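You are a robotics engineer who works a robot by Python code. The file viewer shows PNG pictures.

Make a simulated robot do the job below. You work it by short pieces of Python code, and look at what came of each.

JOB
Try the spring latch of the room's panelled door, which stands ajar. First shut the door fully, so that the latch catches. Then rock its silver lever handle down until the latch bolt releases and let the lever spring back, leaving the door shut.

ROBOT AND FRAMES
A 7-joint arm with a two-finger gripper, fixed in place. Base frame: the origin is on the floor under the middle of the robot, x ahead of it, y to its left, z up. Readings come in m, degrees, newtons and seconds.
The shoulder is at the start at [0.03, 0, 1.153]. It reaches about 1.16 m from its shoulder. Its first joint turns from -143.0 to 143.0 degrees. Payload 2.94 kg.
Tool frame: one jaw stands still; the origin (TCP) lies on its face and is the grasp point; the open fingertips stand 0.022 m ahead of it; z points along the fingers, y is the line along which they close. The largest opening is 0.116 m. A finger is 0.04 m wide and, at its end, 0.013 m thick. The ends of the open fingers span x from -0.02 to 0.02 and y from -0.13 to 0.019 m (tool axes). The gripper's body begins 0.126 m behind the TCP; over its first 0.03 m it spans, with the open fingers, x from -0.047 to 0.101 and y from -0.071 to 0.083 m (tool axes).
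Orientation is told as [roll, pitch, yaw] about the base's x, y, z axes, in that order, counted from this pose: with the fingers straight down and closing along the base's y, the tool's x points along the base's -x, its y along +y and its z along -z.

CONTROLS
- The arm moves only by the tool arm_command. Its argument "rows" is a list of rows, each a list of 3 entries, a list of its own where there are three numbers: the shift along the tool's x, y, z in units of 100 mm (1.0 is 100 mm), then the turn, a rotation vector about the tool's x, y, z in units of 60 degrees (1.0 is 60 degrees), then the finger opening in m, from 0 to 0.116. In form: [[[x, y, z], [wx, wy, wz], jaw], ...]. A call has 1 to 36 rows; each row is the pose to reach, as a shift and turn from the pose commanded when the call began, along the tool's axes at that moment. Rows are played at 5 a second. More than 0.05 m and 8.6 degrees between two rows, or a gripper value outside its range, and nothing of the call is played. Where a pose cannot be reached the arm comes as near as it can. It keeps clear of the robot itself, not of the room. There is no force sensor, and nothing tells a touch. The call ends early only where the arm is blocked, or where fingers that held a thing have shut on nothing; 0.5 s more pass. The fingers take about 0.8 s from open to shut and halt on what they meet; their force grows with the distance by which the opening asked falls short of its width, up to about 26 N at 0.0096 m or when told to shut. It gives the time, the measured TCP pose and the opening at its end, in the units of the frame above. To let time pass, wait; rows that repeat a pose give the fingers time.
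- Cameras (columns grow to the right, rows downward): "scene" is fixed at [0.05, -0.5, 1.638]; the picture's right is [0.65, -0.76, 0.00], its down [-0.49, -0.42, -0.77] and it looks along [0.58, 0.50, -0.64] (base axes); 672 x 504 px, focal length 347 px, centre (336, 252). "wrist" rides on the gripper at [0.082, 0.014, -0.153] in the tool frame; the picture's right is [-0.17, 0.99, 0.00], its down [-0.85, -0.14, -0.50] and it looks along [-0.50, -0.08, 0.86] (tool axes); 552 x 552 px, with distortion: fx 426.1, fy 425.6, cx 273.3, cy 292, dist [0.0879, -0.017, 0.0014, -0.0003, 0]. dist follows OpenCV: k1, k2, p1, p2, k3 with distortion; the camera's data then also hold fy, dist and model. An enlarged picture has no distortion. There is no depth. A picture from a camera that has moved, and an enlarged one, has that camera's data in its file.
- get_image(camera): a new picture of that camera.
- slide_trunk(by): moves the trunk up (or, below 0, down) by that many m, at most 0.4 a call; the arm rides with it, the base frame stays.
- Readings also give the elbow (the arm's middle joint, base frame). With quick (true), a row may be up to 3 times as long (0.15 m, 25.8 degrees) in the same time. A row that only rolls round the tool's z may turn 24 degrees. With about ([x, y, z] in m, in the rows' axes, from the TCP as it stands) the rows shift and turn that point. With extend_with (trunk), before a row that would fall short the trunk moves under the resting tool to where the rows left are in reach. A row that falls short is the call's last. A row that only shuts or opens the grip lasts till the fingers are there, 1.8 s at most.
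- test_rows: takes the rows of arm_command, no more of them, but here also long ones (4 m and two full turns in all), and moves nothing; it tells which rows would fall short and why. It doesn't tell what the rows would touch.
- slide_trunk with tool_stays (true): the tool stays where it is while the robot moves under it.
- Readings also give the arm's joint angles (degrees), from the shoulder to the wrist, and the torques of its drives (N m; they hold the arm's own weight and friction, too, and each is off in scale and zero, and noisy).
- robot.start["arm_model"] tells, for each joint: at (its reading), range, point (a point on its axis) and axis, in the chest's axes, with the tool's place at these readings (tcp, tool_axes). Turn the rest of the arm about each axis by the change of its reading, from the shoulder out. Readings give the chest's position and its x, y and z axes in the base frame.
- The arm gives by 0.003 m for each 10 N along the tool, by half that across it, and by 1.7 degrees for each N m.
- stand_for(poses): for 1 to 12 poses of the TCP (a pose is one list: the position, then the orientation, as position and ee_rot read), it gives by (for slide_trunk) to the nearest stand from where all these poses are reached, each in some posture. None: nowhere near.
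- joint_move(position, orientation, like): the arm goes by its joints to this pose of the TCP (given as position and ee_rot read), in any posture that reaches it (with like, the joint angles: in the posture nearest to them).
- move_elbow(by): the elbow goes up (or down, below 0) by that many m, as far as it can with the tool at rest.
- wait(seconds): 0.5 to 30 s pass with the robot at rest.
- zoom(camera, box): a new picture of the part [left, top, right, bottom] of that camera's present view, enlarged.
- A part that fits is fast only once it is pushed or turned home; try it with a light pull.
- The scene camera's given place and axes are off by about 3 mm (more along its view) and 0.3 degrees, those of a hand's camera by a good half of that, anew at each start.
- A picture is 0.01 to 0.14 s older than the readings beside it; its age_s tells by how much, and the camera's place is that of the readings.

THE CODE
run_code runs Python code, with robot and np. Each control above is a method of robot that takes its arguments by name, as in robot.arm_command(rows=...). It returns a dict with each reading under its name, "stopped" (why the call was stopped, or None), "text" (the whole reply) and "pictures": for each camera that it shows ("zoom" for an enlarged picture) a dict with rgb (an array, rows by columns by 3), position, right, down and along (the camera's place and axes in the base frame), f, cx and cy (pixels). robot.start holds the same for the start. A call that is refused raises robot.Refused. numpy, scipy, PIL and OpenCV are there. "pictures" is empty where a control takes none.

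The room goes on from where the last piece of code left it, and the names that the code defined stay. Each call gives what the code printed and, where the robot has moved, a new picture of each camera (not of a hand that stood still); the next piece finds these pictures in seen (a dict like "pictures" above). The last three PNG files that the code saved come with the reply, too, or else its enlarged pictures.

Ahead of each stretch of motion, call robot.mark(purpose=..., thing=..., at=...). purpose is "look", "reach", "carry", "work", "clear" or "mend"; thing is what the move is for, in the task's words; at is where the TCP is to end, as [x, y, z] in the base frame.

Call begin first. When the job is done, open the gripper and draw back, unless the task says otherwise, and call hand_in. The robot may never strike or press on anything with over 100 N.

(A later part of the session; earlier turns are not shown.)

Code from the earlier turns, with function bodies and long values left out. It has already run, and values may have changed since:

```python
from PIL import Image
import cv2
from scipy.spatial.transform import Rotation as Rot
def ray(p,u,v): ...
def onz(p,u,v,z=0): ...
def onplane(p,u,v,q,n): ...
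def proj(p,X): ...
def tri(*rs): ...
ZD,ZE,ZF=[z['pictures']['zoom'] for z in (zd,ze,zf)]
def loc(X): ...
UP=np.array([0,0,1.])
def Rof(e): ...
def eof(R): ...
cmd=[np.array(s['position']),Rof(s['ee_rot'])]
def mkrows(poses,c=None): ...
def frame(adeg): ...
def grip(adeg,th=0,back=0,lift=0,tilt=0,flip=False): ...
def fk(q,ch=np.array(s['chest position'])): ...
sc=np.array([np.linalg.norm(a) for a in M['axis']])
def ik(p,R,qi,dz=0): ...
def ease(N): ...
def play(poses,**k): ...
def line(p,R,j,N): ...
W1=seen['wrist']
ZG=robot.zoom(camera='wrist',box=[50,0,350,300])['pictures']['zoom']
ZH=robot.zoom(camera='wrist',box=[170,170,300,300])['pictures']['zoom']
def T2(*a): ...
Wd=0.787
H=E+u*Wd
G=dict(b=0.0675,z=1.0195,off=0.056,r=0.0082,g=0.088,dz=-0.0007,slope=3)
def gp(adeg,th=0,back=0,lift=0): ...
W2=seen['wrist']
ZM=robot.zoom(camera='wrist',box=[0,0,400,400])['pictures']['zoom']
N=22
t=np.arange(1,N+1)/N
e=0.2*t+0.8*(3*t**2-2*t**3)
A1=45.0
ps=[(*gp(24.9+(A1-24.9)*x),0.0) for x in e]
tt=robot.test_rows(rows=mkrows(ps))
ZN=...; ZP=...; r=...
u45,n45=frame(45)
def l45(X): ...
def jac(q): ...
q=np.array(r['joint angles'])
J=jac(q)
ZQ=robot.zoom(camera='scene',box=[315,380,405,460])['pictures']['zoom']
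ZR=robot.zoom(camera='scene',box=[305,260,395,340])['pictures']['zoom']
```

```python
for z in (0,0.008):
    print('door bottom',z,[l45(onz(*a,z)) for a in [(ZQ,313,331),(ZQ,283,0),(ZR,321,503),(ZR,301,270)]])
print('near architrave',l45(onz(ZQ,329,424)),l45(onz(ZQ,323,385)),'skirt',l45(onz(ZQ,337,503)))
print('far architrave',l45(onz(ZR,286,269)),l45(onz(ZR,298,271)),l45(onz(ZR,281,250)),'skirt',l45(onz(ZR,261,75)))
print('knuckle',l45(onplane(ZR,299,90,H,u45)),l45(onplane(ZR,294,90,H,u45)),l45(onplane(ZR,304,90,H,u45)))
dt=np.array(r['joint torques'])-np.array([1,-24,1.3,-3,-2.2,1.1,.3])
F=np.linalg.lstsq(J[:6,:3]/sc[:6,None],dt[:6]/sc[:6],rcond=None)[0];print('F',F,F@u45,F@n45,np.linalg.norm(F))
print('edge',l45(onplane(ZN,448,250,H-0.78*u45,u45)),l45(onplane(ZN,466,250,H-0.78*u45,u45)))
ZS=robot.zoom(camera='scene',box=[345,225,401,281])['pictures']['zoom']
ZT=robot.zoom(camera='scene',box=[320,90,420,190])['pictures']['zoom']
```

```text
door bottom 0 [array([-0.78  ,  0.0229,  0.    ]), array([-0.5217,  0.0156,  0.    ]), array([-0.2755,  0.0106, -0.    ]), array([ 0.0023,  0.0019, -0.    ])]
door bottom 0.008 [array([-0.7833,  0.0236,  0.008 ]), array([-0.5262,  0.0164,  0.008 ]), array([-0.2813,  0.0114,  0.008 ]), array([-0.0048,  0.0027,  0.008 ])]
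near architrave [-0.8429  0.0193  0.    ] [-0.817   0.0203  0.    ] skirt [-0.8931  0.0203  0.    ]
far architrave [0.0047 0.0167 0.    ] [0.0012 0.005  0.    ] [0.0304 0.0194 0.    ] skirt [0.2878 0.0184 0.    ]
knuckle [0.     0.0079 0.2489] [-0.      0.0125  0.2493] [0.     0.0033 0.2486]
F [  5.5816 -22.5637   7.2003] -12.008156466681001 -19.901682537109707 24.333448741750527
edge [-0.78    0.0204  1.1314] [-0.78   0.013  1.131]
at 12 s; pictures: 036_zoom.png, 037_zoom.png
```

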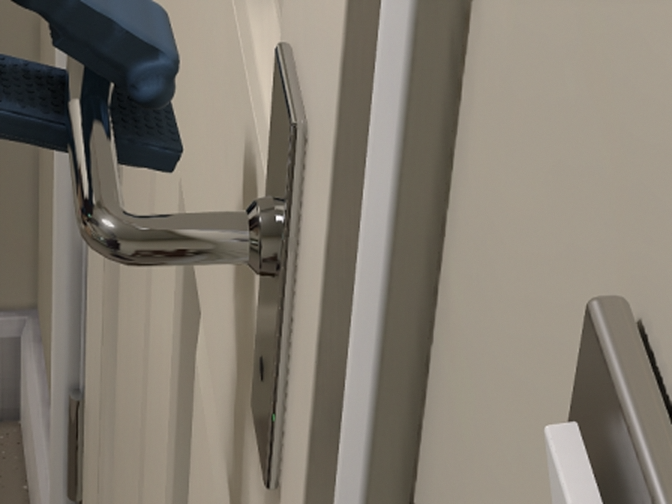

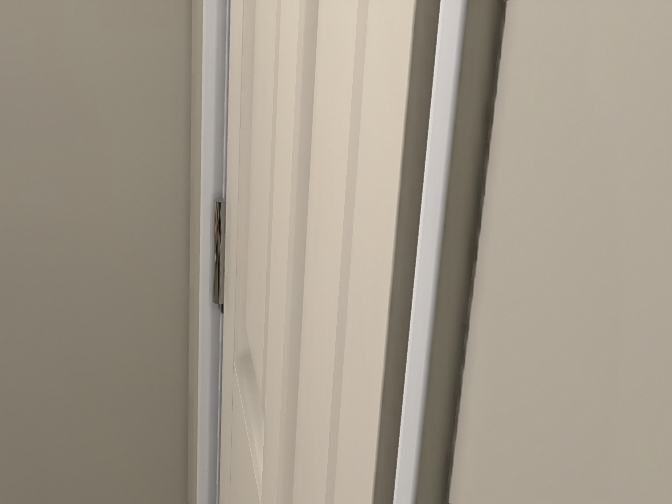

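```python
def dl(X,a):
    uu,nn=frame(a);return np.array([(X-H)@uu+Wd,(X-H)@nn,X[2]])
def od(p,uv,a,off):
    uu,nn=frame(a);return dl(onplane(p,*uv,H+nn*off,nn),a)
print('before')
for nm,p,uv,off in [('tr',ZM,(50,163),.005),('br',ZM,(531,90),.005),('key',ZM,(430,28),.005),('levL',ZM,(262,100),.056),('levR',ZM,(333,100),.056),('bendL',ZM,(291,320),.056),('bendR',ZM,(352,320),.056),('tip',ZM,(352,490),.056)]: print(nm,od(p,uv,24.9,off))
for a_ in (43.4,43.6):
  print('now',a_)
  for nm,p,uv,off in [('tr',ZP,(40,162),.005),('br',ZP,(543,87),.005),('key',ZP,(442,24),.005),('levL',ZP,(264,100),.056),('levR',ZP,(341,100),.056),('bendL',ZP,(291,334),.056),('bendR',ZP,(353,334),.056),('tip',ZP,(349,505),.056)]: print(nm,od(p,uv,a_,off))
```

```text
before
tr [0.0877 0.005  1.0785]
br [0.0884 0.005  0.9257]
key [0.0669 0.005  0.9616]
levL [0.0781 0.056  1.0262]
levR [0.0801 0.056  1.0102]
bendL [0.1291 0.056  1.0293]
bendR [0.1331 0.056  1.0131]
tip [0.188  0.056  1.0209]
now 43.4
tr [0.0921 0.005  1.0797]
br [0.0918 0.005  0.9274]
key [0.0713 0.005  0.9627]
levL [0.0806 0.056  1.0275]
levR [0.0826 0.056  1.0111]
bendL [0.133  0.056  1.0307]
bendR [0.137  0.056  1.0148]
tip [0.1928 0.056  1.0225]
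now 43.6
tr [0.0924 0.005  1.0801]
br [0.0921 0.005  0.9258]
key [0.0714 0.005  0.9615]
levL [0.081  0.056  1.0271]
levR [0.083  0.056  1.0104]
bendL [0.1342 0.056  1.0303]
bendR [0.1383 0.056  1.0141]
tip [0.1948 0.056  1.0221]
at 12 s; pictures: none, as the robot has not moved
```

```python
AB=43.45;uB,nB=frame(AB)
SP=H-uB*(Wd-0.0715)+UP*1.020+nB*0.056
PB=np.array(r['position']);RB=gp(45)[1]
def lp(th,push):
    Rl=Rot.from_rotvec(frame(44.3)[1]*np.radians(th)).as_matrix()
    return SP+Rl@(PB-SP)-n45*push,Rl@RB
print('TCP from spindle',(PB-SP)@uB,(PB-SP)@nB,(PB-SP)[2])
def view():
    a=robot.zoom(camera='scene',box=[300,200,412,284])['pictures']['zoom']
    b=robot.zoom(camera='scene',box=[345,225,401,281])['pictures']['zoom']
    return a,b
def edge(b):
    g=b['rgb'][10:40].astype(float).mean(2);d=np.diff(cv2.GaussianBlur(g,(0,0),1.2),axis=1)[15]
    return 320+int(np.argmin(d[320:385])),360+int(np.argmax(d[360:400])),round(d[320:385].min(),1)
print(edge(ZS))
ps=[(*lp(12*x,0.0115-0.006*min(1,1.5*x)),0.0) for x in ease(5)]
robot.mark(purpose='work',thing='panelled door',at=list(map(float,ps[-1][0])))
r=play(ps);va,vb=view();print(edge(vb))
```

```text
TCP from spindle 0.08436954020132448 -0.005603376701790762 -0.01089999999999991
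(344, 378, np.float64(-14.1))
t: 13.2
position: [0.706, 0.0066, 0.9929]
ee_rot: [-69.9, 14.9, 45.4]
width: 0.009
joint angles: [-18.8, 25.2, -9.4, 20.5, -83.5, 22.2, 50.9]
joint torques: [3.26, -14.5, 4.51, 3.53, -0.1, 1.29, 0.33]
elbow: [0.4246, 0.2218, 1.3033]
joints allow a turn about the tool's z of: [130.0, -220.0]
trunk travel left (down, up): [-0.331, 0.159]
chest position: [0.0027, 0.0021, 1.2369]
chest axes: [[1.0, -0.0003, -0.0017], [0.0003, 1.0, -0.0016], [0.0017, 0.0016, 1.0]]
err tool mm [ 0.5 -0.9 -0.4] rot [ 0.15 -0.38 -0.03] stopped None
(355, 378, np.float64(-15.0))
at 13 s; pictures: scene, wrist, 039_zoom.png, 040_zoom.png
```

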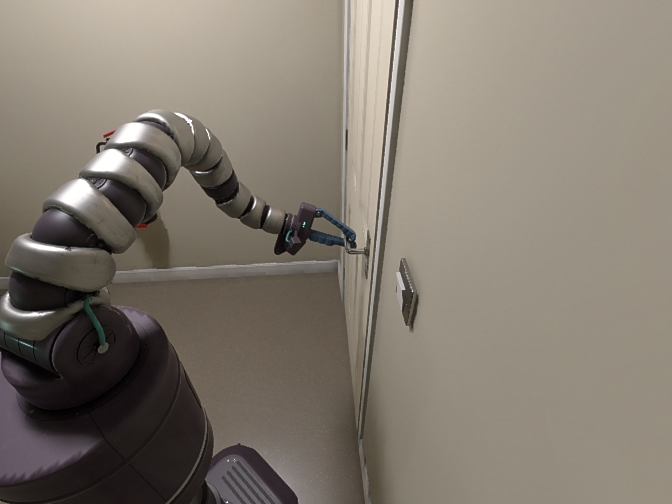

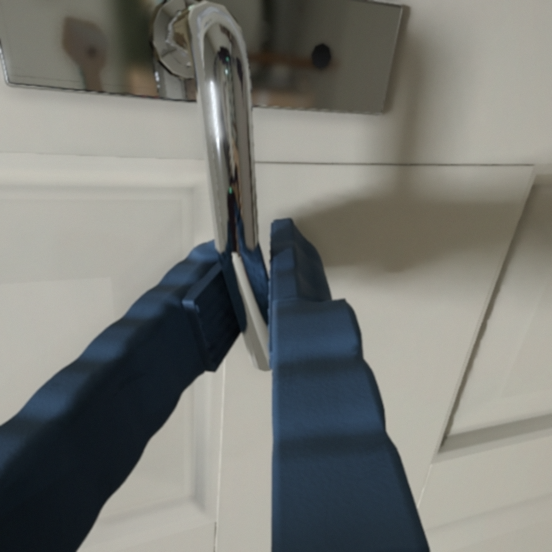

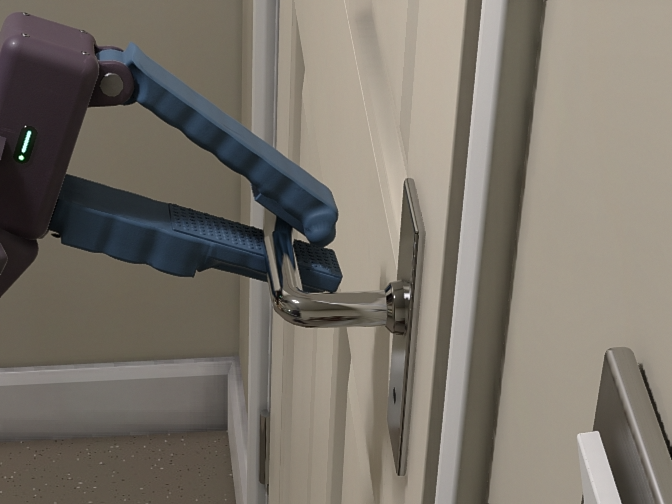

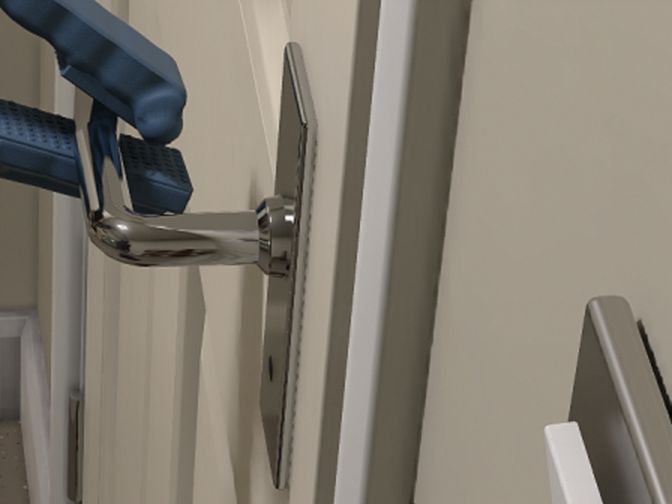

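```python
W4=seen['wrist']
print('rail top',od(W4,(224,470),43.6,0),od(W1,(243,140),24.9,0),'bottom',od(W4,(533,166),43.6,0))
P0=PB+n45*0.004-UP*0.005
ps=[(*lp(8,0.003),0.016),(P0+uB*0.002,lp(2,0)[1],0.030)]
ps+=[(P0+uB*(0.002+0.072*x)-UP*0.002*x,RB,0.032) for x in ease(6)]
robot.mark(purpose='mend',thing='panelled door',at=list(map(float,ps[-1][0])))
r=play(ps);va,vb=view();print(edge(vb),l45(np.array(r['position'])))
```

```text
rail top [ 0.3143 -0.      0.9943] [ 0.1135 -0.      0.9967] bottom [ 0.1158 -0.      0.8166]
t: 15.3
position: [0.7563, 0.0663, 1.0002]
ee_rot: [-70.0, 2.9, 45.1]
width: 0.0304
joint angles: [-19.4, 26.7, -9.5, 16.5, -81.5, 22.5, 50.7]
joint torques: [0.86, -20.57, 1.33, -3.49, -1.35, 1.45, 0.16]
elbow: [0.4323, 0.2341, 1.2958]
joints allow a turn about the tool's z of: [140.0, -220.0]
trunk travel left (down, up): [-0.331, 0.159]
chest position: [0.003, 0.0017, 1.2369]
chest axes: [[1.0, 0.0, -0.0022], [0.0, 1.0, -0.0011], [0.0022, 0.0011, 1.0]]
err tool mm [0.5 1.6 1.3] rot [ 0.01 -0.13  0.06] stopped None
(322, 378, np.float64(-14.8)) [-0.5561  0.0687  1.0002]
at 15 s; pictures: scene, wrist, 043_zoom.png, 044_zoom.png
```

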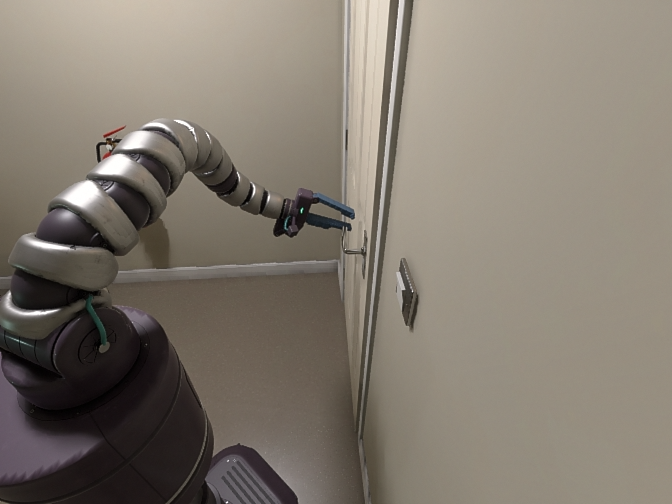

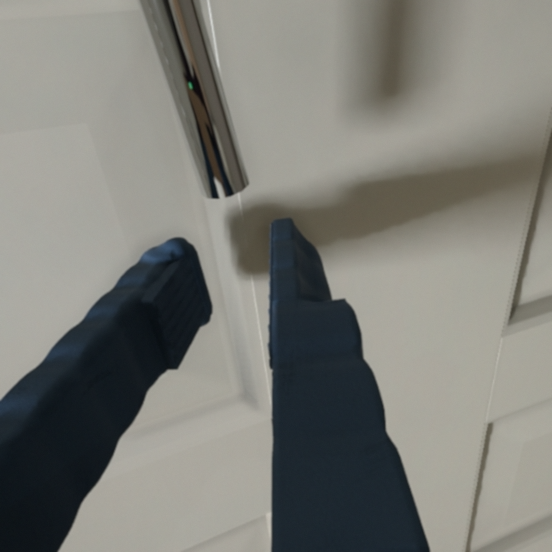

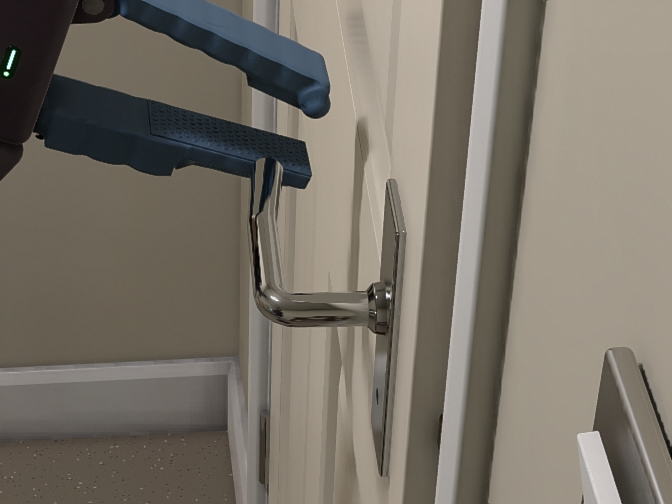

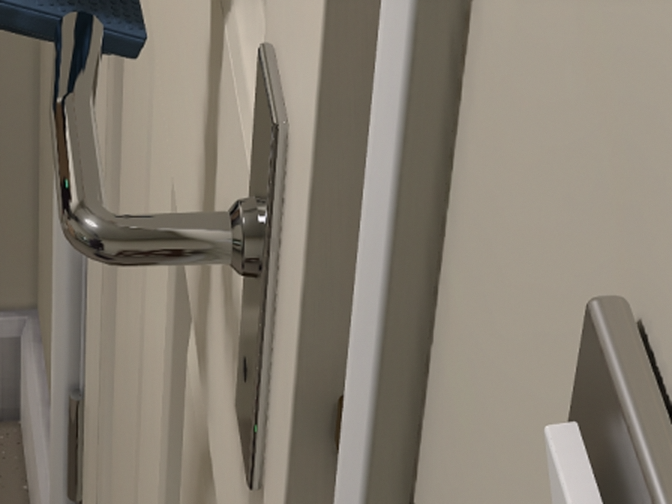

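```python
def w45(a,b,z): return H+u45*a+n45*b+UP*z
c0=l45(cmd[0]);print(c0)
way=[(0.069,0.996,0.022),(0.066,0.987,0.012),(0.059,0.979,0.0),(0.051,0.976,0),(0.043,0.975,0),(0.036,0.975,0),(0.030,0.975,0),(0.025,0.975,0),(0.021,0.975,0),(0.0185,0.975,0)]
ps=[(w45(c0[0],b,z),RB,j) for b,z,j in way]
robot.mark(purpose='work',thing='panelled door',at=list(map(float,ps[-1][0])))
r=play(ps);va,vb=view();print(edge(vb),l45(np.array(r['position'])))
```

```text
[-0.5556  0.0694  1.0021]
t: 18.3
position: [0.7812, 0.0431, 0.9744]
ee_rot: [-69.3, 3.1, 44.3]
width: 0.0
joint angles: [-21.7, 28.6, -4.5, 14.4, -86.5, 21.9, 47.4]
joint torques: [2.53, -19.97, 2.64, -4.07, -1.9, -0.46, 0.17]
elbow: [0.4538, 0.2164, 1.2662]
joints allow a turn about the tool's z of: [150.0, -220.0]
trunk travel left (down, up): [-0.331, 0.159]
chest position: [0.0025, 0.0017, 1.2369]
chest axes: [[1.0, -0.001, -0.0014], [0.001, 1.0, -0.0015], [0.0014, 0.0015, 1.0]]
stopped in row 10: the arm was blocked; the commanded pose is now the measured one
err tool mm [ -0.7   6.1 -15. ] rot [-0.74  0.69  0.15] stopped stopped in row 10: the arm was blocked; the commanded pose is now the measured one
(364, 378, np.float64(-15.3)) [-0.5549  0.0347  0.9744]
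at 18 s; pictures: scene, wrist, 047_zoom.png, 048_zoom.png
```

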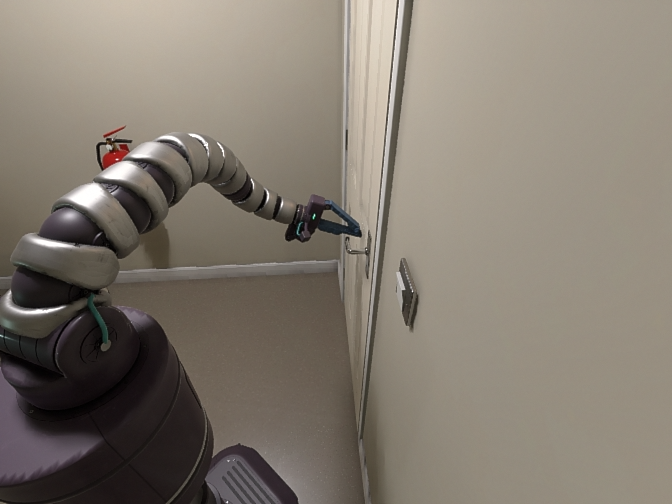

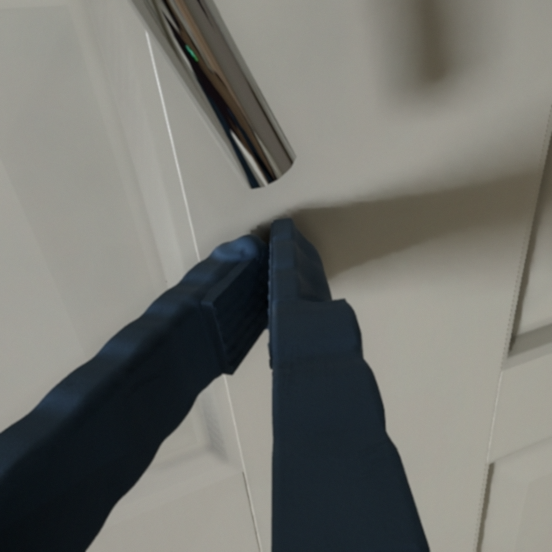

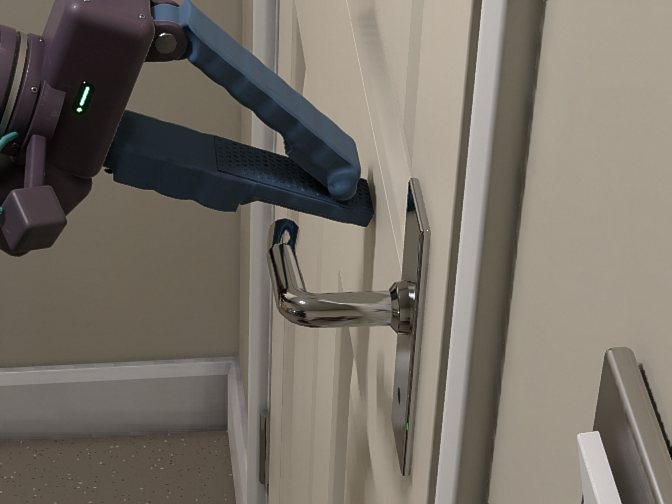

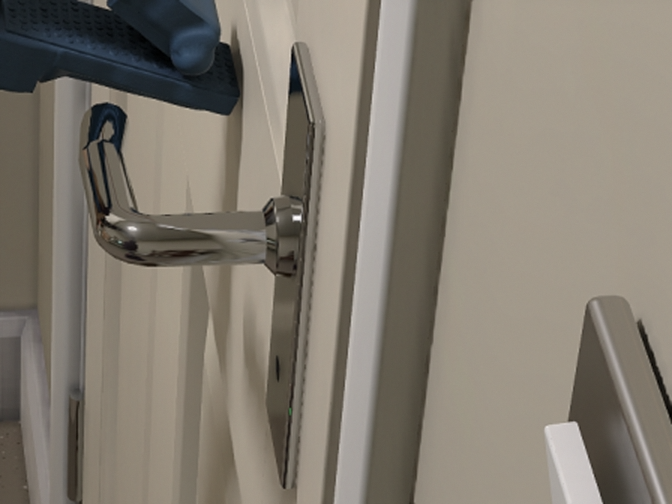

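```python
cmd[0]=np.array(r['position']);cmd[1]=Rof(r['ee_rot'])
W5=seen['wrist']
A5=43.45+np.degrees(0.0042/0.78)
def lang(X): return np.degrees(np.arctan2(1.020-X[2],X[0]-0.0715)),np.hypot(1.020-X[2],X[0]-0.0715)
for uv in [(273,173),(168,0)]:
    X=od(W5,uv,A5,0.056);print(X,lang(X))
print('rail',od(W5,(170,140),A5,0))
X=od(vb,(108,115),A5,0.056);print(X,lang(X), od(vb,(118,236),A5,0.056))
```

```text
[0.1812 0.056  0.9798] (np.float64(20.11003916638994), np.float64(0.11684019946021704))
[0.1407 0.056  0.9993] (np.float64(16.63632409340639), np.float64(0.07227486553083673))
rail [0.1764 0.     0.9991]
[0.1448 0.056  1.0091] (np.float64(8.443730729078593), np.float64(0.07408006869894859)) [0.1009 0.056  0.9935]
at 18 s; pictures: none, as the robot has not moved
```

```python
G.update(b=0.0715,z=1.020)
def ge(a,th,ext=0,back=0,lift=0):
    p,R=gp(a,th,back,lift);return p-R[:,0]*ext,R
p,R=ge(43.7,19,0.06,0,0.008);print(l45(p))
ps=line(p,R,0.034,6)
ps=[(a,b,j) for (a,b,_),j in zip(ps,[0,0,0.012,0.02,0.028,0.034])]
robot.mark(purpose='reach',thing='silver lever handle',at=list(map(float,p)))
r=play(ps);va,vb=view();print(edge(vb),l45(np.array(r['position'])))
```

```text
[-0.5815  0.0719  0.9531]
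t: 20.0
position: [0.7358, 0.0487, 0.9531]
ee_rot: [-69.9, 22.0, 44.3]
width: 0.0335
joint angles: [-25.4, 30.0, -4.6, 13.6, -80.4, 24.6, 29.8]
joint torques: [1.14, -21.36, 0.66, -2.04, -1.51, 1.24, 0.19]
elbow: [0.4395, 0.2433, 1.2384]
joints allow a turn about the tool's z of: [140.0, -200.0]
trunk travel left (down, up): [-0.331, 0.159]
chest position: [0.0031, 0.0018, 1.2369]
chest axes: [[1.0, 0.0, -0.0023], [0.0, 1.0, -0.0012], [0.0023, 0.0012, 1.0]]
err tool mm [1.4 0.2 1.3] rot [ 0.12 -0.52 -0.19] stopped None
(330, 378, np.float64(-15.0)) [-0.5831  0.0708  0.9531]
at 20 s; pictures: scene, wrist, 051_zoom.png, 052_zoom.png
```

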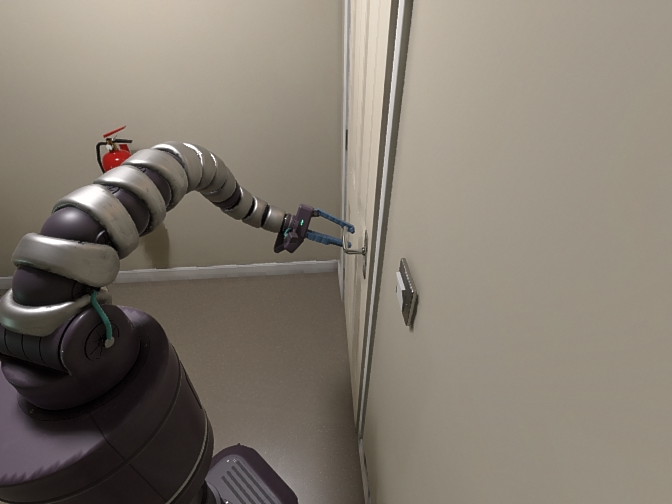

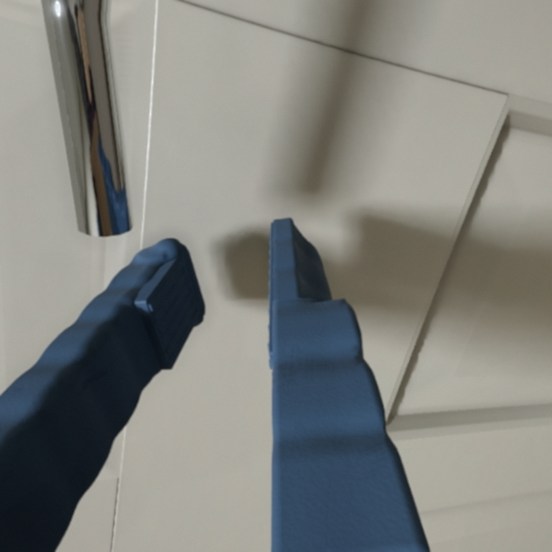

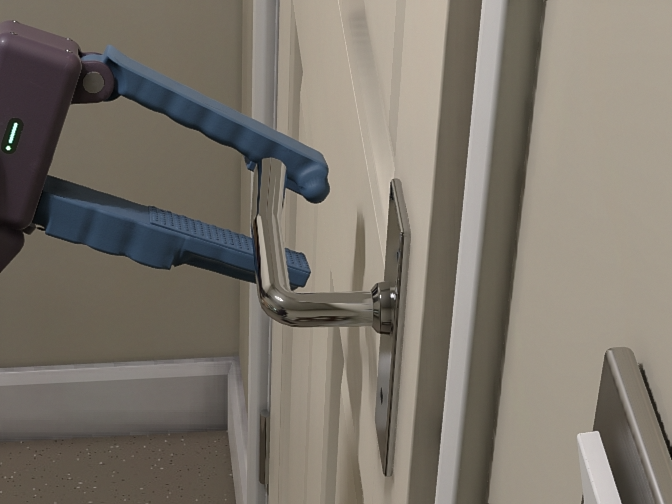

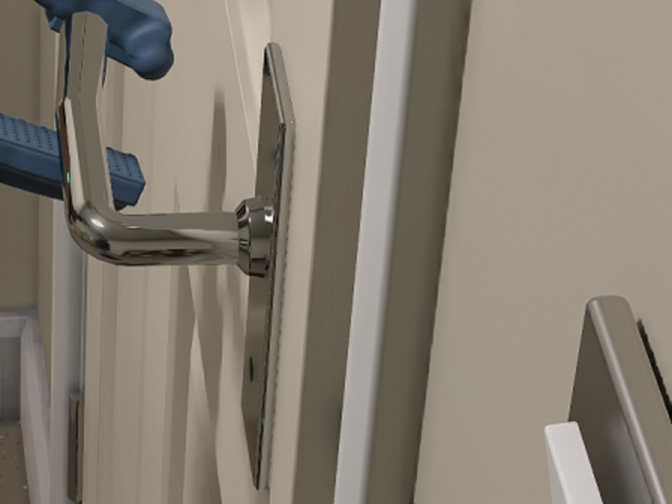

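```python
A6=43.45-np.degrees(14*0.00021/0.78)
X=od(seen['wrist'],(105,229),A6,0.056);print(A6,X,lang(X))
way=[(15,0.061,0.008,0.034),(9,0.061,0.008,0.034),(3.5,0.06,0.008,0.034),(0.5,0.056,0.008,0.034),(0,0.044,0.008,0.034),(0,0.027,0.008,0.034),(0,0.011,0.007,0.034),(0,0.002,0.003,0.03),(0,0,0.001,0.024),(0,0,0.001,0)]
ps=[(*ge(A6,th,ex,-0.002,li),j) for th,ex,li,j in way]
robot.mark(purpose='reach',thing='silver lever handle',at=list(map(float,ps[-1][0])))
r=play(ps);va,vb=view();print(edge(vb),l45(np.array(r['position'])))
```

```text
43.23403898491223 [0.1878 0.056  1.016 ] (np.float64(1.9628691154430875), np.float64(0.1163590766473483))
t: 22.6
position: [0.7036, 0.0193, 1.0075]
ee_rot: [-69.8, 3.1, 43.6]
width: 0.0113
joint angles: [-20.2, 24.0, -9.4, 21.5, -84.3, 21.5, 63.8]
joint torques: [0.82, -18.67, 0.82, -1.44, -0.72, 0.54, 0.35]
elbow: [0.415, 0.2236, 1.3196]
joints allow a turn about the tool's z of: [110.0, -230.0]
trunk travel left (down, up): [-0.331, 0.159]
chest position: [0.0022, 0.0013, 1.2376]
chest axes: [[1.0, 0.0, -0.002], [0.0, 1.0, -0.0009], [0.002, 0.0009, 1.0]]
err tool mm [0.5 1.  1.5] rot [-0.18 -0.31 -0.22] stopped None
(330, 378, np.float64(-15.0)) [-0.6266  0.0728  1.0075]
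at 23 s; pictures: scene, wrist, 055_zoom.png, 056_zoom.png
```

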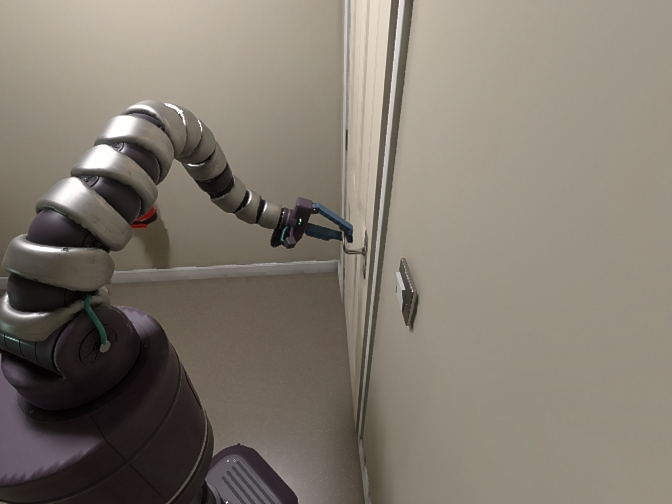

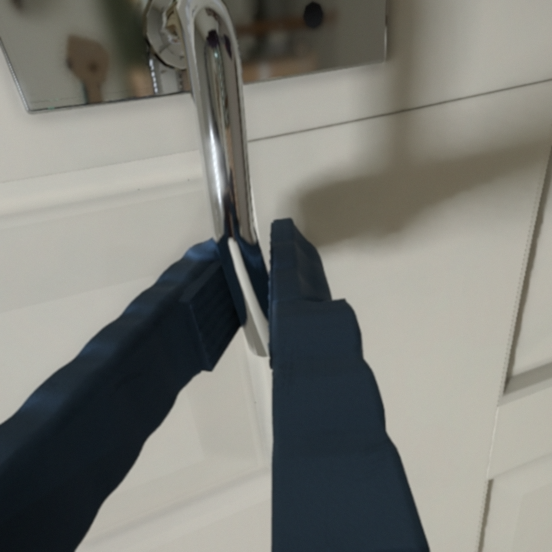

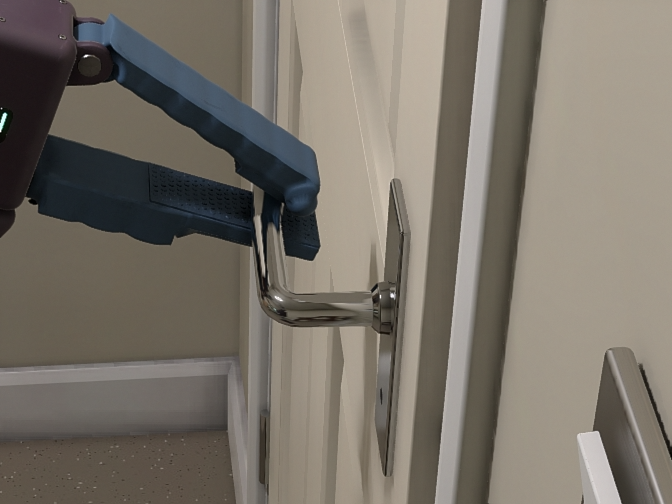

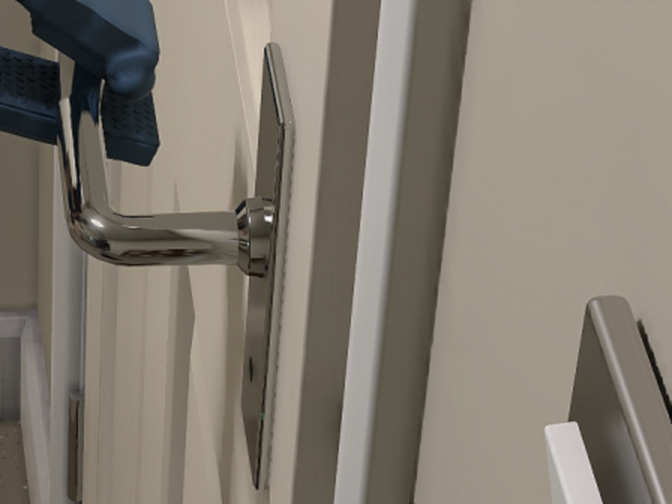

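```python
def gq(a,th): return ge(a,th,0,-0.002,0.001)
ps=[(*gq(A6+(44.25-A6)*x,32*x),0.0) for x in ease(9)]
robot.mark(purpose='work',thing='panelled door',at=list(map(float,ps[-1][0])))
r=play(ps);va,vb=view();print(edge(vb),l45(np.array(r['position'])))
```

```text
t: 24.8
position: [0.6976, -0.0003, 0.9632]
ee_rot: [-69.8, 35.2, 44.7]
width: 0.0108
joint angles: [-23.6, 28.3, -5.0, 17.1, -81.2, 25.0, 25.7]
joint torques: [1.52, -10.77, 2.68, 5.97, 0.47, -0.95, 0.39]
elbow: [0.4387, 0.2265, 1.254]
joints allow a turn about the tool's z of: [160.0, -190.0]
trunk travel left (down, up): [-0.331, 0.159]
chest position: [0.0024, 0.0017, 1.2376]
chest axes: [[1.0, 0.0, -0.0021], [0.0, 1.0, -0.0012], [0.0021, 0.0012, 1.0]]
err tool mm [-2.   0.  -0.3] rot [ 0.06 -0.28 -0.31] stopped None
(375, 379, np.float64(-6.5)) [-0.6447  0.0631  0.9632]
at 25 s; pictures: scene, wrist, 059_zoom.png, 060_zoom.png
```

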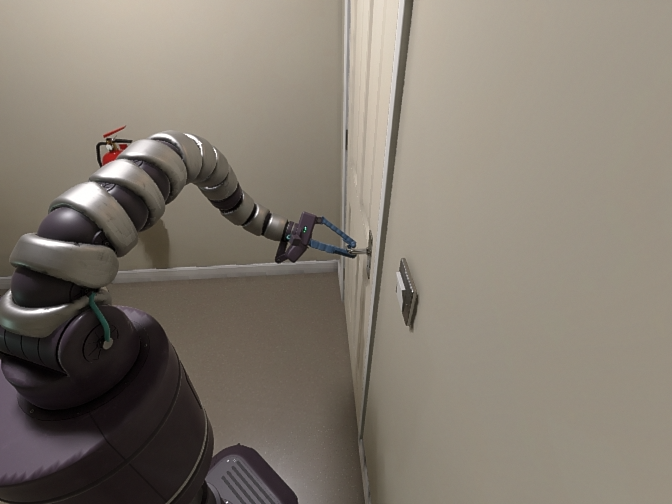

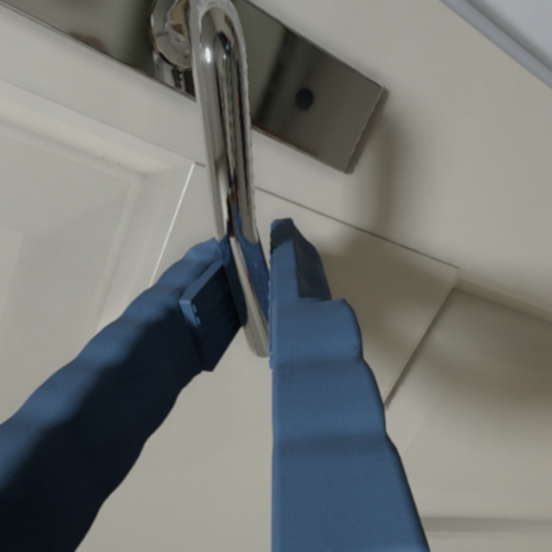

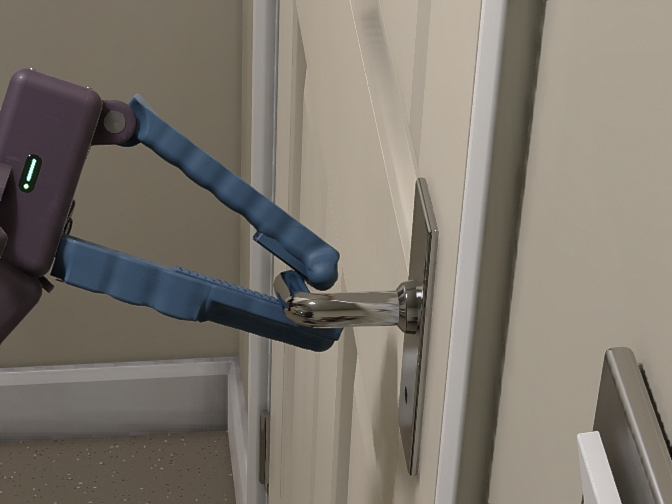

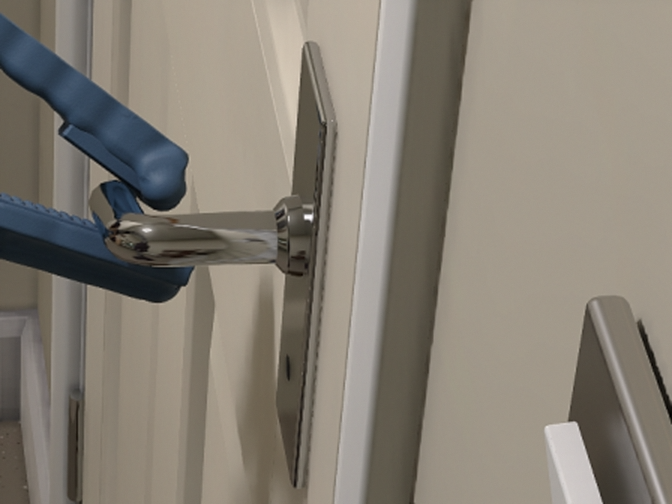

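```python
def plate(b):
    g=cv2.GaussianBlur(b['rgb'].astype(float).mean(2),(0,0),1.0)
    xs=[]
    for row in range(52,70):
        d=np.diff(g[row]);xs.append(250+np.argmin(d[250:376]))
    return np.mean(xs)
def dang(b):
    f=lambda x:l45(onz(ZS,x,60,1.0824))[1]
    return 43.45+np.degrees((f(plate(ZS))-f(plate(b)))/0.70)
print(plate(ZS),plate(vb),dang(vb))
ps=[(*gq(a,th),0.0) for a,th in [(44.3,34),(44.4,36.5),(44.5,38.3),(44.65,39),(44.8,39)]]
robot.mark(purpose='work',thing='panelled door',at=list(map(float,ps[-1][0])))
r=play(ps);va,vb=view();print(plate(vb),dang(vb),l45(np.array(r['position'])),l45(cmd[0]))
```

```text
273.5 300.5 44.1080843954912
t: 26.1
position: [0.697, -0.0115, 0.9574]
ee_rot: [-69.8, 42.0, 45.0]
width: 0.0108
joint angles: [-23.3, 29.2, -4.8, 16.4, -81.7, 25.7, 18.9]
joint torques: [2.95, -13.98, 4.39, 6.01, 0.38, 2.8, 0.3]
elbow: [0.4358, 0.2258, 1.2414]
joints allow a turn about the tool's z of: [150.0, -190.0]
trunk travel left (down, up): [-0.331, 0.159]
chest position: [0.0026, 0.0017, 1.2376]
chest axes: [[1.0, 0.0, -0.0023], [0.0, 1.0, -0.0012], [0.0023, 0.0012, 1.0]]
err tool mm [-0.2 -1.8  0.5] rot [-0.07 -0.14 -0.05] stopped None
321.3333333333333 44.61586556485171 [-0.6531  0.0556  0.9574] [-0.6543  0.0567  0.9564]
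at 26 s; pictures: scene, wrist, 063_zoom.png, 064_zoom.png
```

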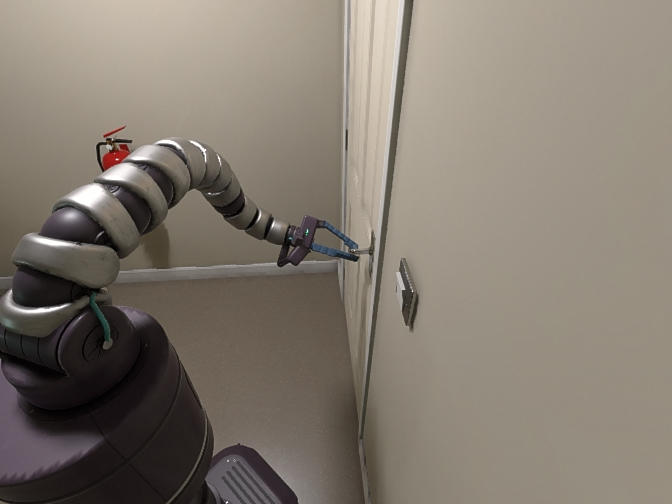

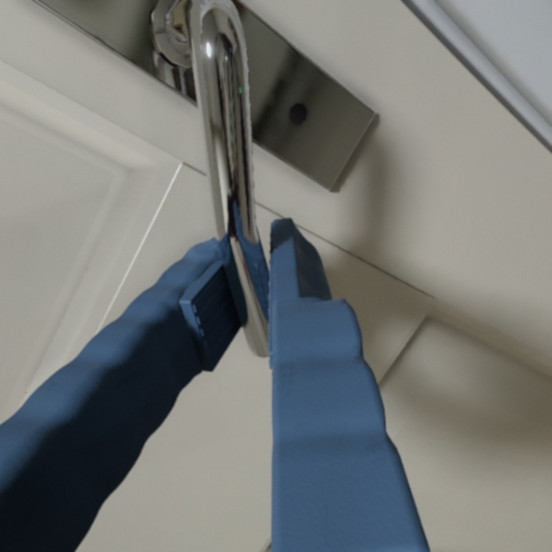

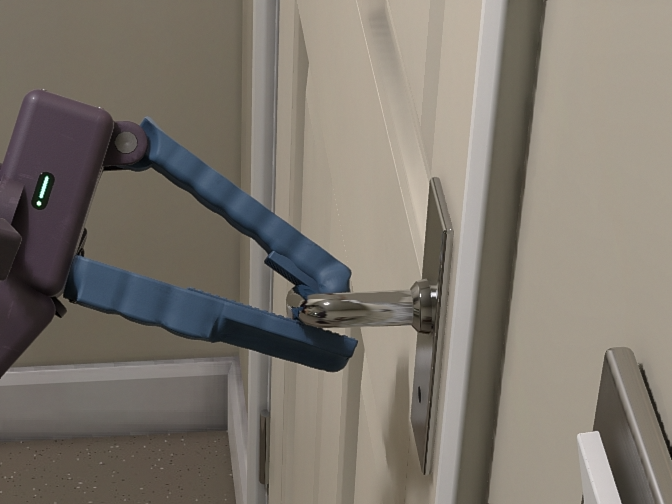

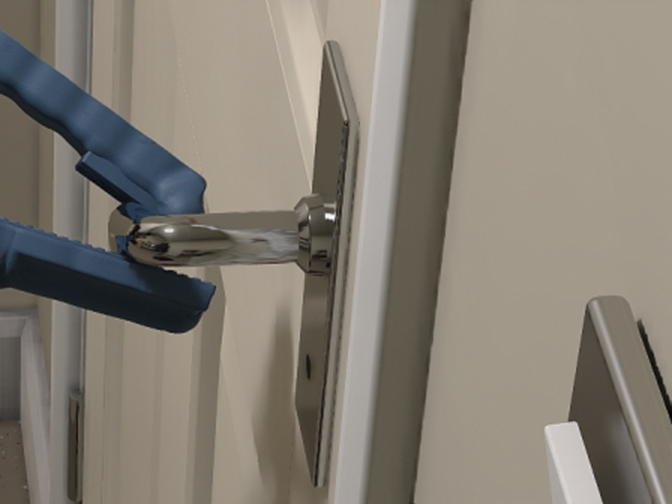

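```python
ps=[(*gq(a,th),0.0) for a,th in [(45.0,39),(45.2,38.5),(45.4,37.3),(45.5,36)]]
robot.mark(purpose='work',thing='panelled door',at=list(map(float,ps[-1][0])))
r=play(ps);va,vb=view();print(plate(vb),dang(vb),l45(np.array(r['position'])),l45(cmd[0]))
```

```text
t: 27.2
position: [0.6998, -0.0119, 0.9594]
ee_rot: [-69.5, 39.4, 46.6]
width: 0.0108
joint angles: [-22.3, 28.7, -5.2, 17.1, -83.2, 25.0, 22.5]
joint torques: [5.16, -16.82, 6.93, -1.55, -1.63, 1.21, 0.1]
elbow: [0.4386, 0.2191, 1.25]
joints allow a turn about the tool's z of: [150.0, -190.0]
trunk travel left (down, up): [-0.331, 0.159]
chest position: [0.0014, 0.0018, 1.2361]
chest axes: [[1.0, 0.0003, -0.0011], [-0.0003, 1.0, -0.0018], [0.0011, 0.0018, 1.0]]
err tool mm [-0.4  1.6 -4.3] rot [ 0.2  -0.66 -0.67] stopped None
330.5 44.83928927937033 [-0.6514  0.0534  0.9594] [-0.6517  0.0488  0.9597]
at 27 s; pictures: scene, wrist, 067_zoom.png, 068_zoom.png
```

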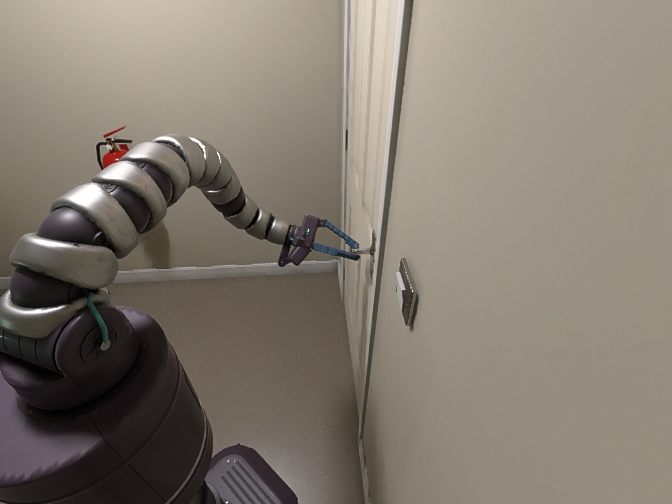

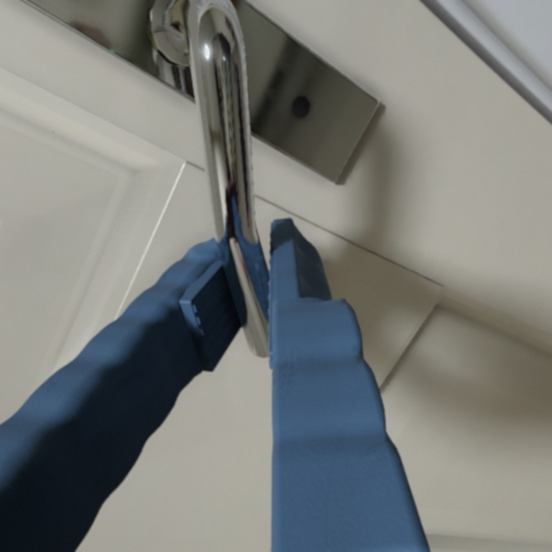

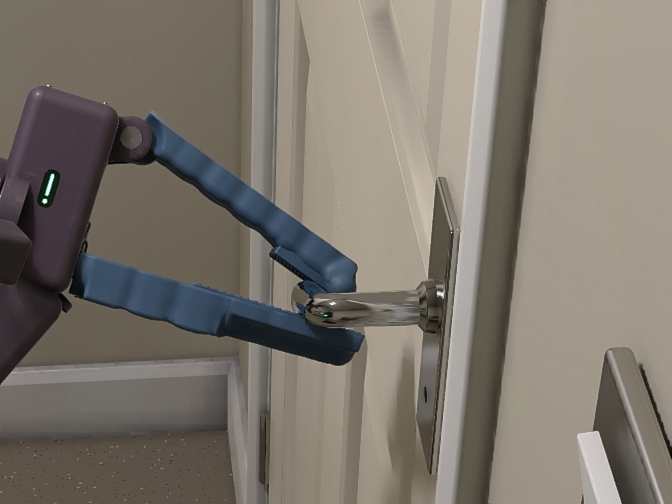

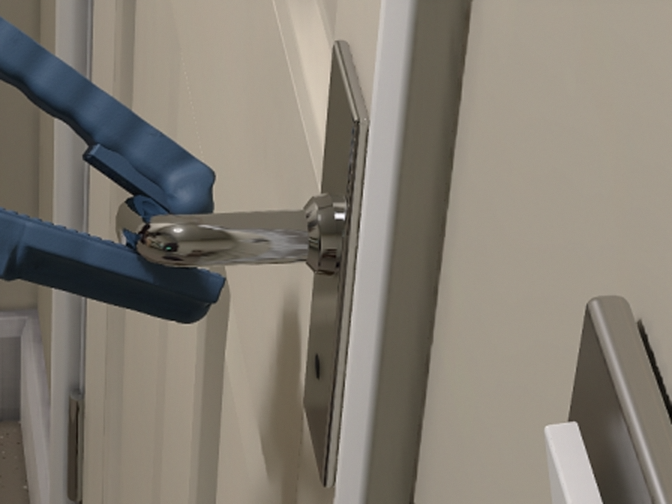

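```python
ps=[(*gq(a,th),0.0) for a,th in [(45.45,33.5),(45.4,30.5),(45.4,28)]]
robot.mark(purpose='work',thing='spring latch',at=list(map(float,ps[-1][0])))
r=play(ps);va,vb=view();print(plate(vb),dang(vb),l45(np.array(r['position'])),l45(cmd[0]))
ZU=robot.zoom(camera='scene',box=[270,270,450,470])['pictures']['zoom']
```

```text
t: 28.1
position: [0.7058, -0.0046, 0.9708]
ee_rot: [-69.7, 31.1, 45.9]
width: 0.0108
joint angles: [-21.4, 27.6, -5.9, 18.0, -83.6, 24.1, 31.1]
joint torques: [6.4, -21.04, 8.68, 2.54, -1.03, 4.74, 0.32]
elbow: [0.438, 0.216, 1.2682]
joints allow a turn about the tool's z of: [140.0, -200.0]
trunk travel left (down, up): [-0.331, 0.159]
chest position: [0.0009, 0.0029, 1.2375]
chest axes: [[1.0, 0.0002, -0.0015], [-0.0002, 1.0, -0.002], [0.0015, 0.002, 1.0]]
err tool mm [-0.8 -0.7 -4.9] rot [-0.04 -0.37 -0.24] stopped None
330.5 44.83928927937033 [-0.642   0.0543  0.9708] [-0.6438  0.05    0.9692]
at 28 s; pictures: scene, wrist, 071_zoom.png, 072_zoom.png, 073_zoom.png
```

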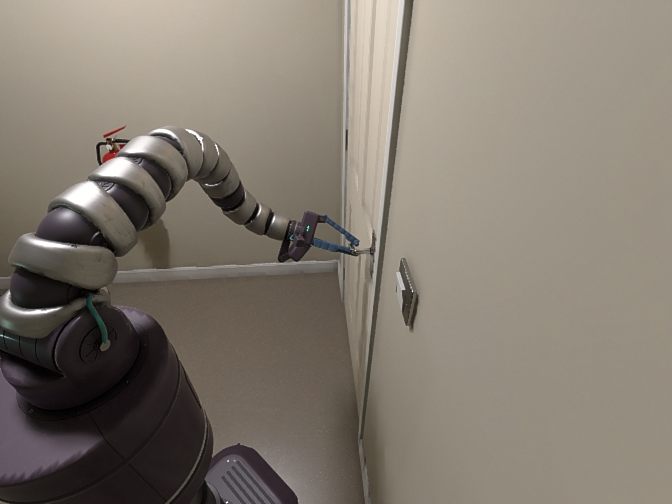

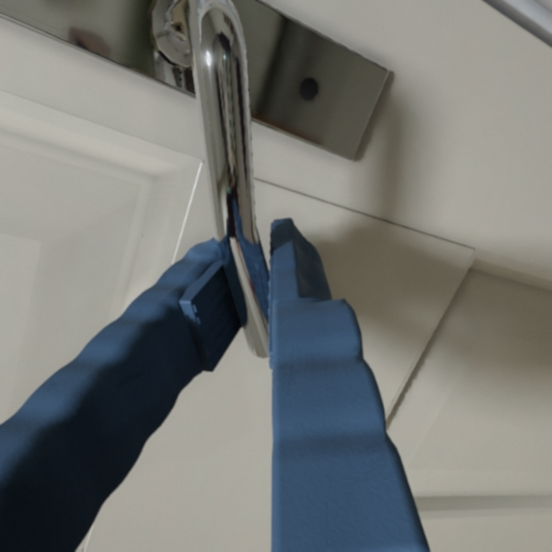

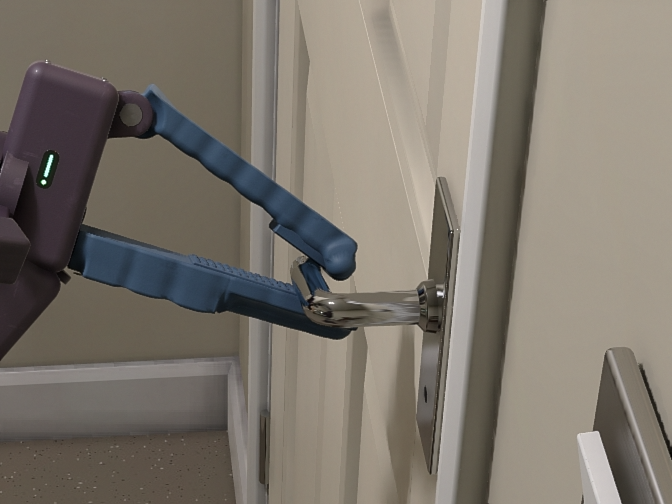

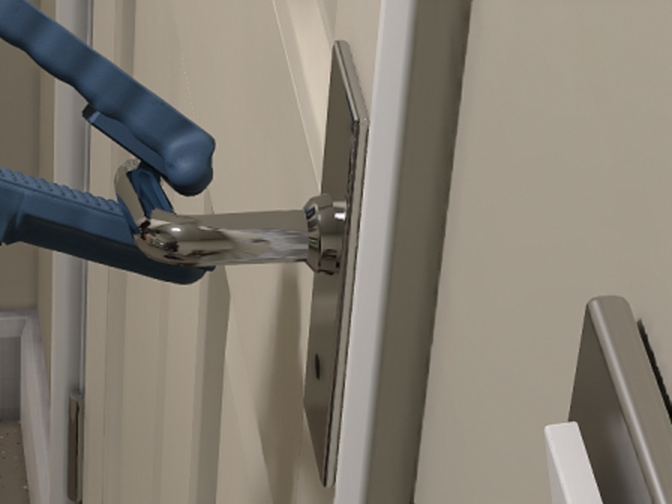

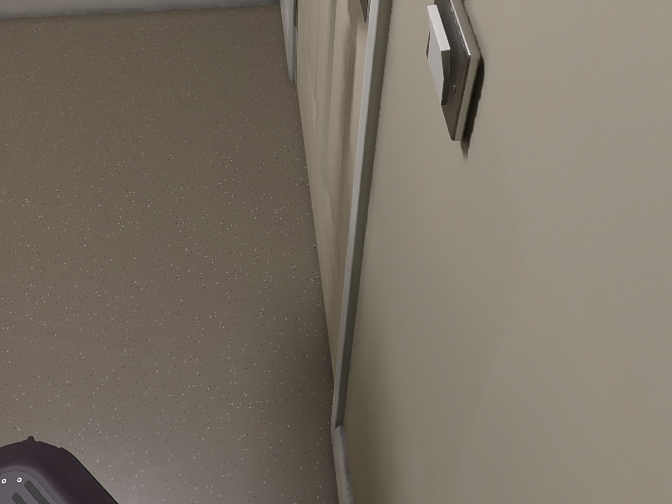

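```python
robot.mark(purpose='work',thing='spring latch',at=list(map(float,gq(45.3,0.5)[0])))
r=play([(*gq(45.35,th),0.0) for th in (25.5,22.5,19.5)])
ey=(cmd[1].T@(np.array(r['position'])-cmd[0]))[1]
if ey<0.0028 and r['joint torques'][1]>-35:
    r=play([(*gq(45.3,19.5-19*x),0.0) for x in ease(6)])
    vb=robot.zoom(camera='scene',box=[345,225,401,281])['pictures']['zoom'];print('level',plate(vb),dang(vb))
    if not r['stopped']:
        robot.mark(purpose='work',thing='spring latch',at=list(map(float,gq(44.45,0.5)[0])))
        r=play([(*gq(a,0.5),0.0) for a in (45.05,44.8,44.6,44.45)])
va,vb=view();print(plate(vb),dang(vb),l45(np.array(r['position'])),l45(cmd[0]))
```

```text
t: 29.1
position: [0.7102, -0.0018, 0.9805]
ee_rot: [-69.5, 22.8, 46.3]
width: 0.0108
joint angles: [-19.8, 26.4, -7.2, 19.3, -84.9, 22.9, 41.1]
joint torques: [5.27, -20.3, 6.97, 0.95, -0.65, 5.41, 0.21]
elbow: [0.4338, 0.2141, 1.2867]
joints allow a turn about the tool's z of: [130.0, -210.0]
trunk travel left (down, up): [-0.331, 0.159]
chest position: [0.0009, 0.0027, 1.2375]
chest axes: [[1.0, 0.0002, -0.0016], [-0.0002, 1.0, -0.0019], [0.0016, 0.0019, 1.0]]
err tool mm [-0.1  0.7 -2.5] rot [-0.13 -0.72 -0.58] stopped None
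t: 30.8
position: [0.7157, 0.0047, 1.0075]
ee_rot: [-69.8, 3.7, 45.7]
width: 0.0106
joint angles: [-15.6, 23.9, -11.5, 21.8, -87.0, 20.7, 64.8]
joint torques: [4.99, -20.05, 5.61, 0.65, -0.64, 3.75, 0.35]
elbow: [0.4215, 0.2076, 1.3218]
joints allow a turn about the tool's z of: [110.0, -230.0]
trunk travel left (down, up): [-0.331, 0.159]
chest position: [0.0008, 0.0024, 1.2375]
chest axes: [[1.0, 0.0001, -0.0016], [-0.0001, 1.0, -0.0016], [0.0016, 0.0016, 1.0]]
err tool mm [-0.1  1.6 -2.3] rot [-0.17 -0.31 -0.33] stopped None
level 330.5 44.83928927937033
t: 31.8
position: [0.7153, 0.007, 1.0079]
ee_rot: [-69.8, 3.7, 45.0]
width: 0.0108
joint angles: [-16.5, 23.9, -11.0, 21.6, -85.9, 20.9, 64.0]
joint torques: [-2.73, -6.98, -0.53, 8.46, 1.32, -3.37, 0.49]
elbow: [0.4219, 0.208, 1.321]
joints allow a turn about the tool's z of: [110.0, -230.0]
trunk travel left (down, up): [-0.331, 0.159]
chest position: [0.0032, 0.0001, 1.2369]
chest axes: [[1.0, -0.0005, -0.0028], [0.0005, 1.0, -0.0004], [0.0028, 0.0004, 1.0]]
err tool mm [-0.6 -1.4  4.5] rot [-0.17 -0.45 -0.38] stopped None
324.6666666666667 44.697110551949386 [-0.6271  0.0558  1.0079] [-0.6276  0.0605  1.0082]
at 32 s; pictures: scene, wrist, 077_zoom.png, 079_zoom.png, 080_zoom.png
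```

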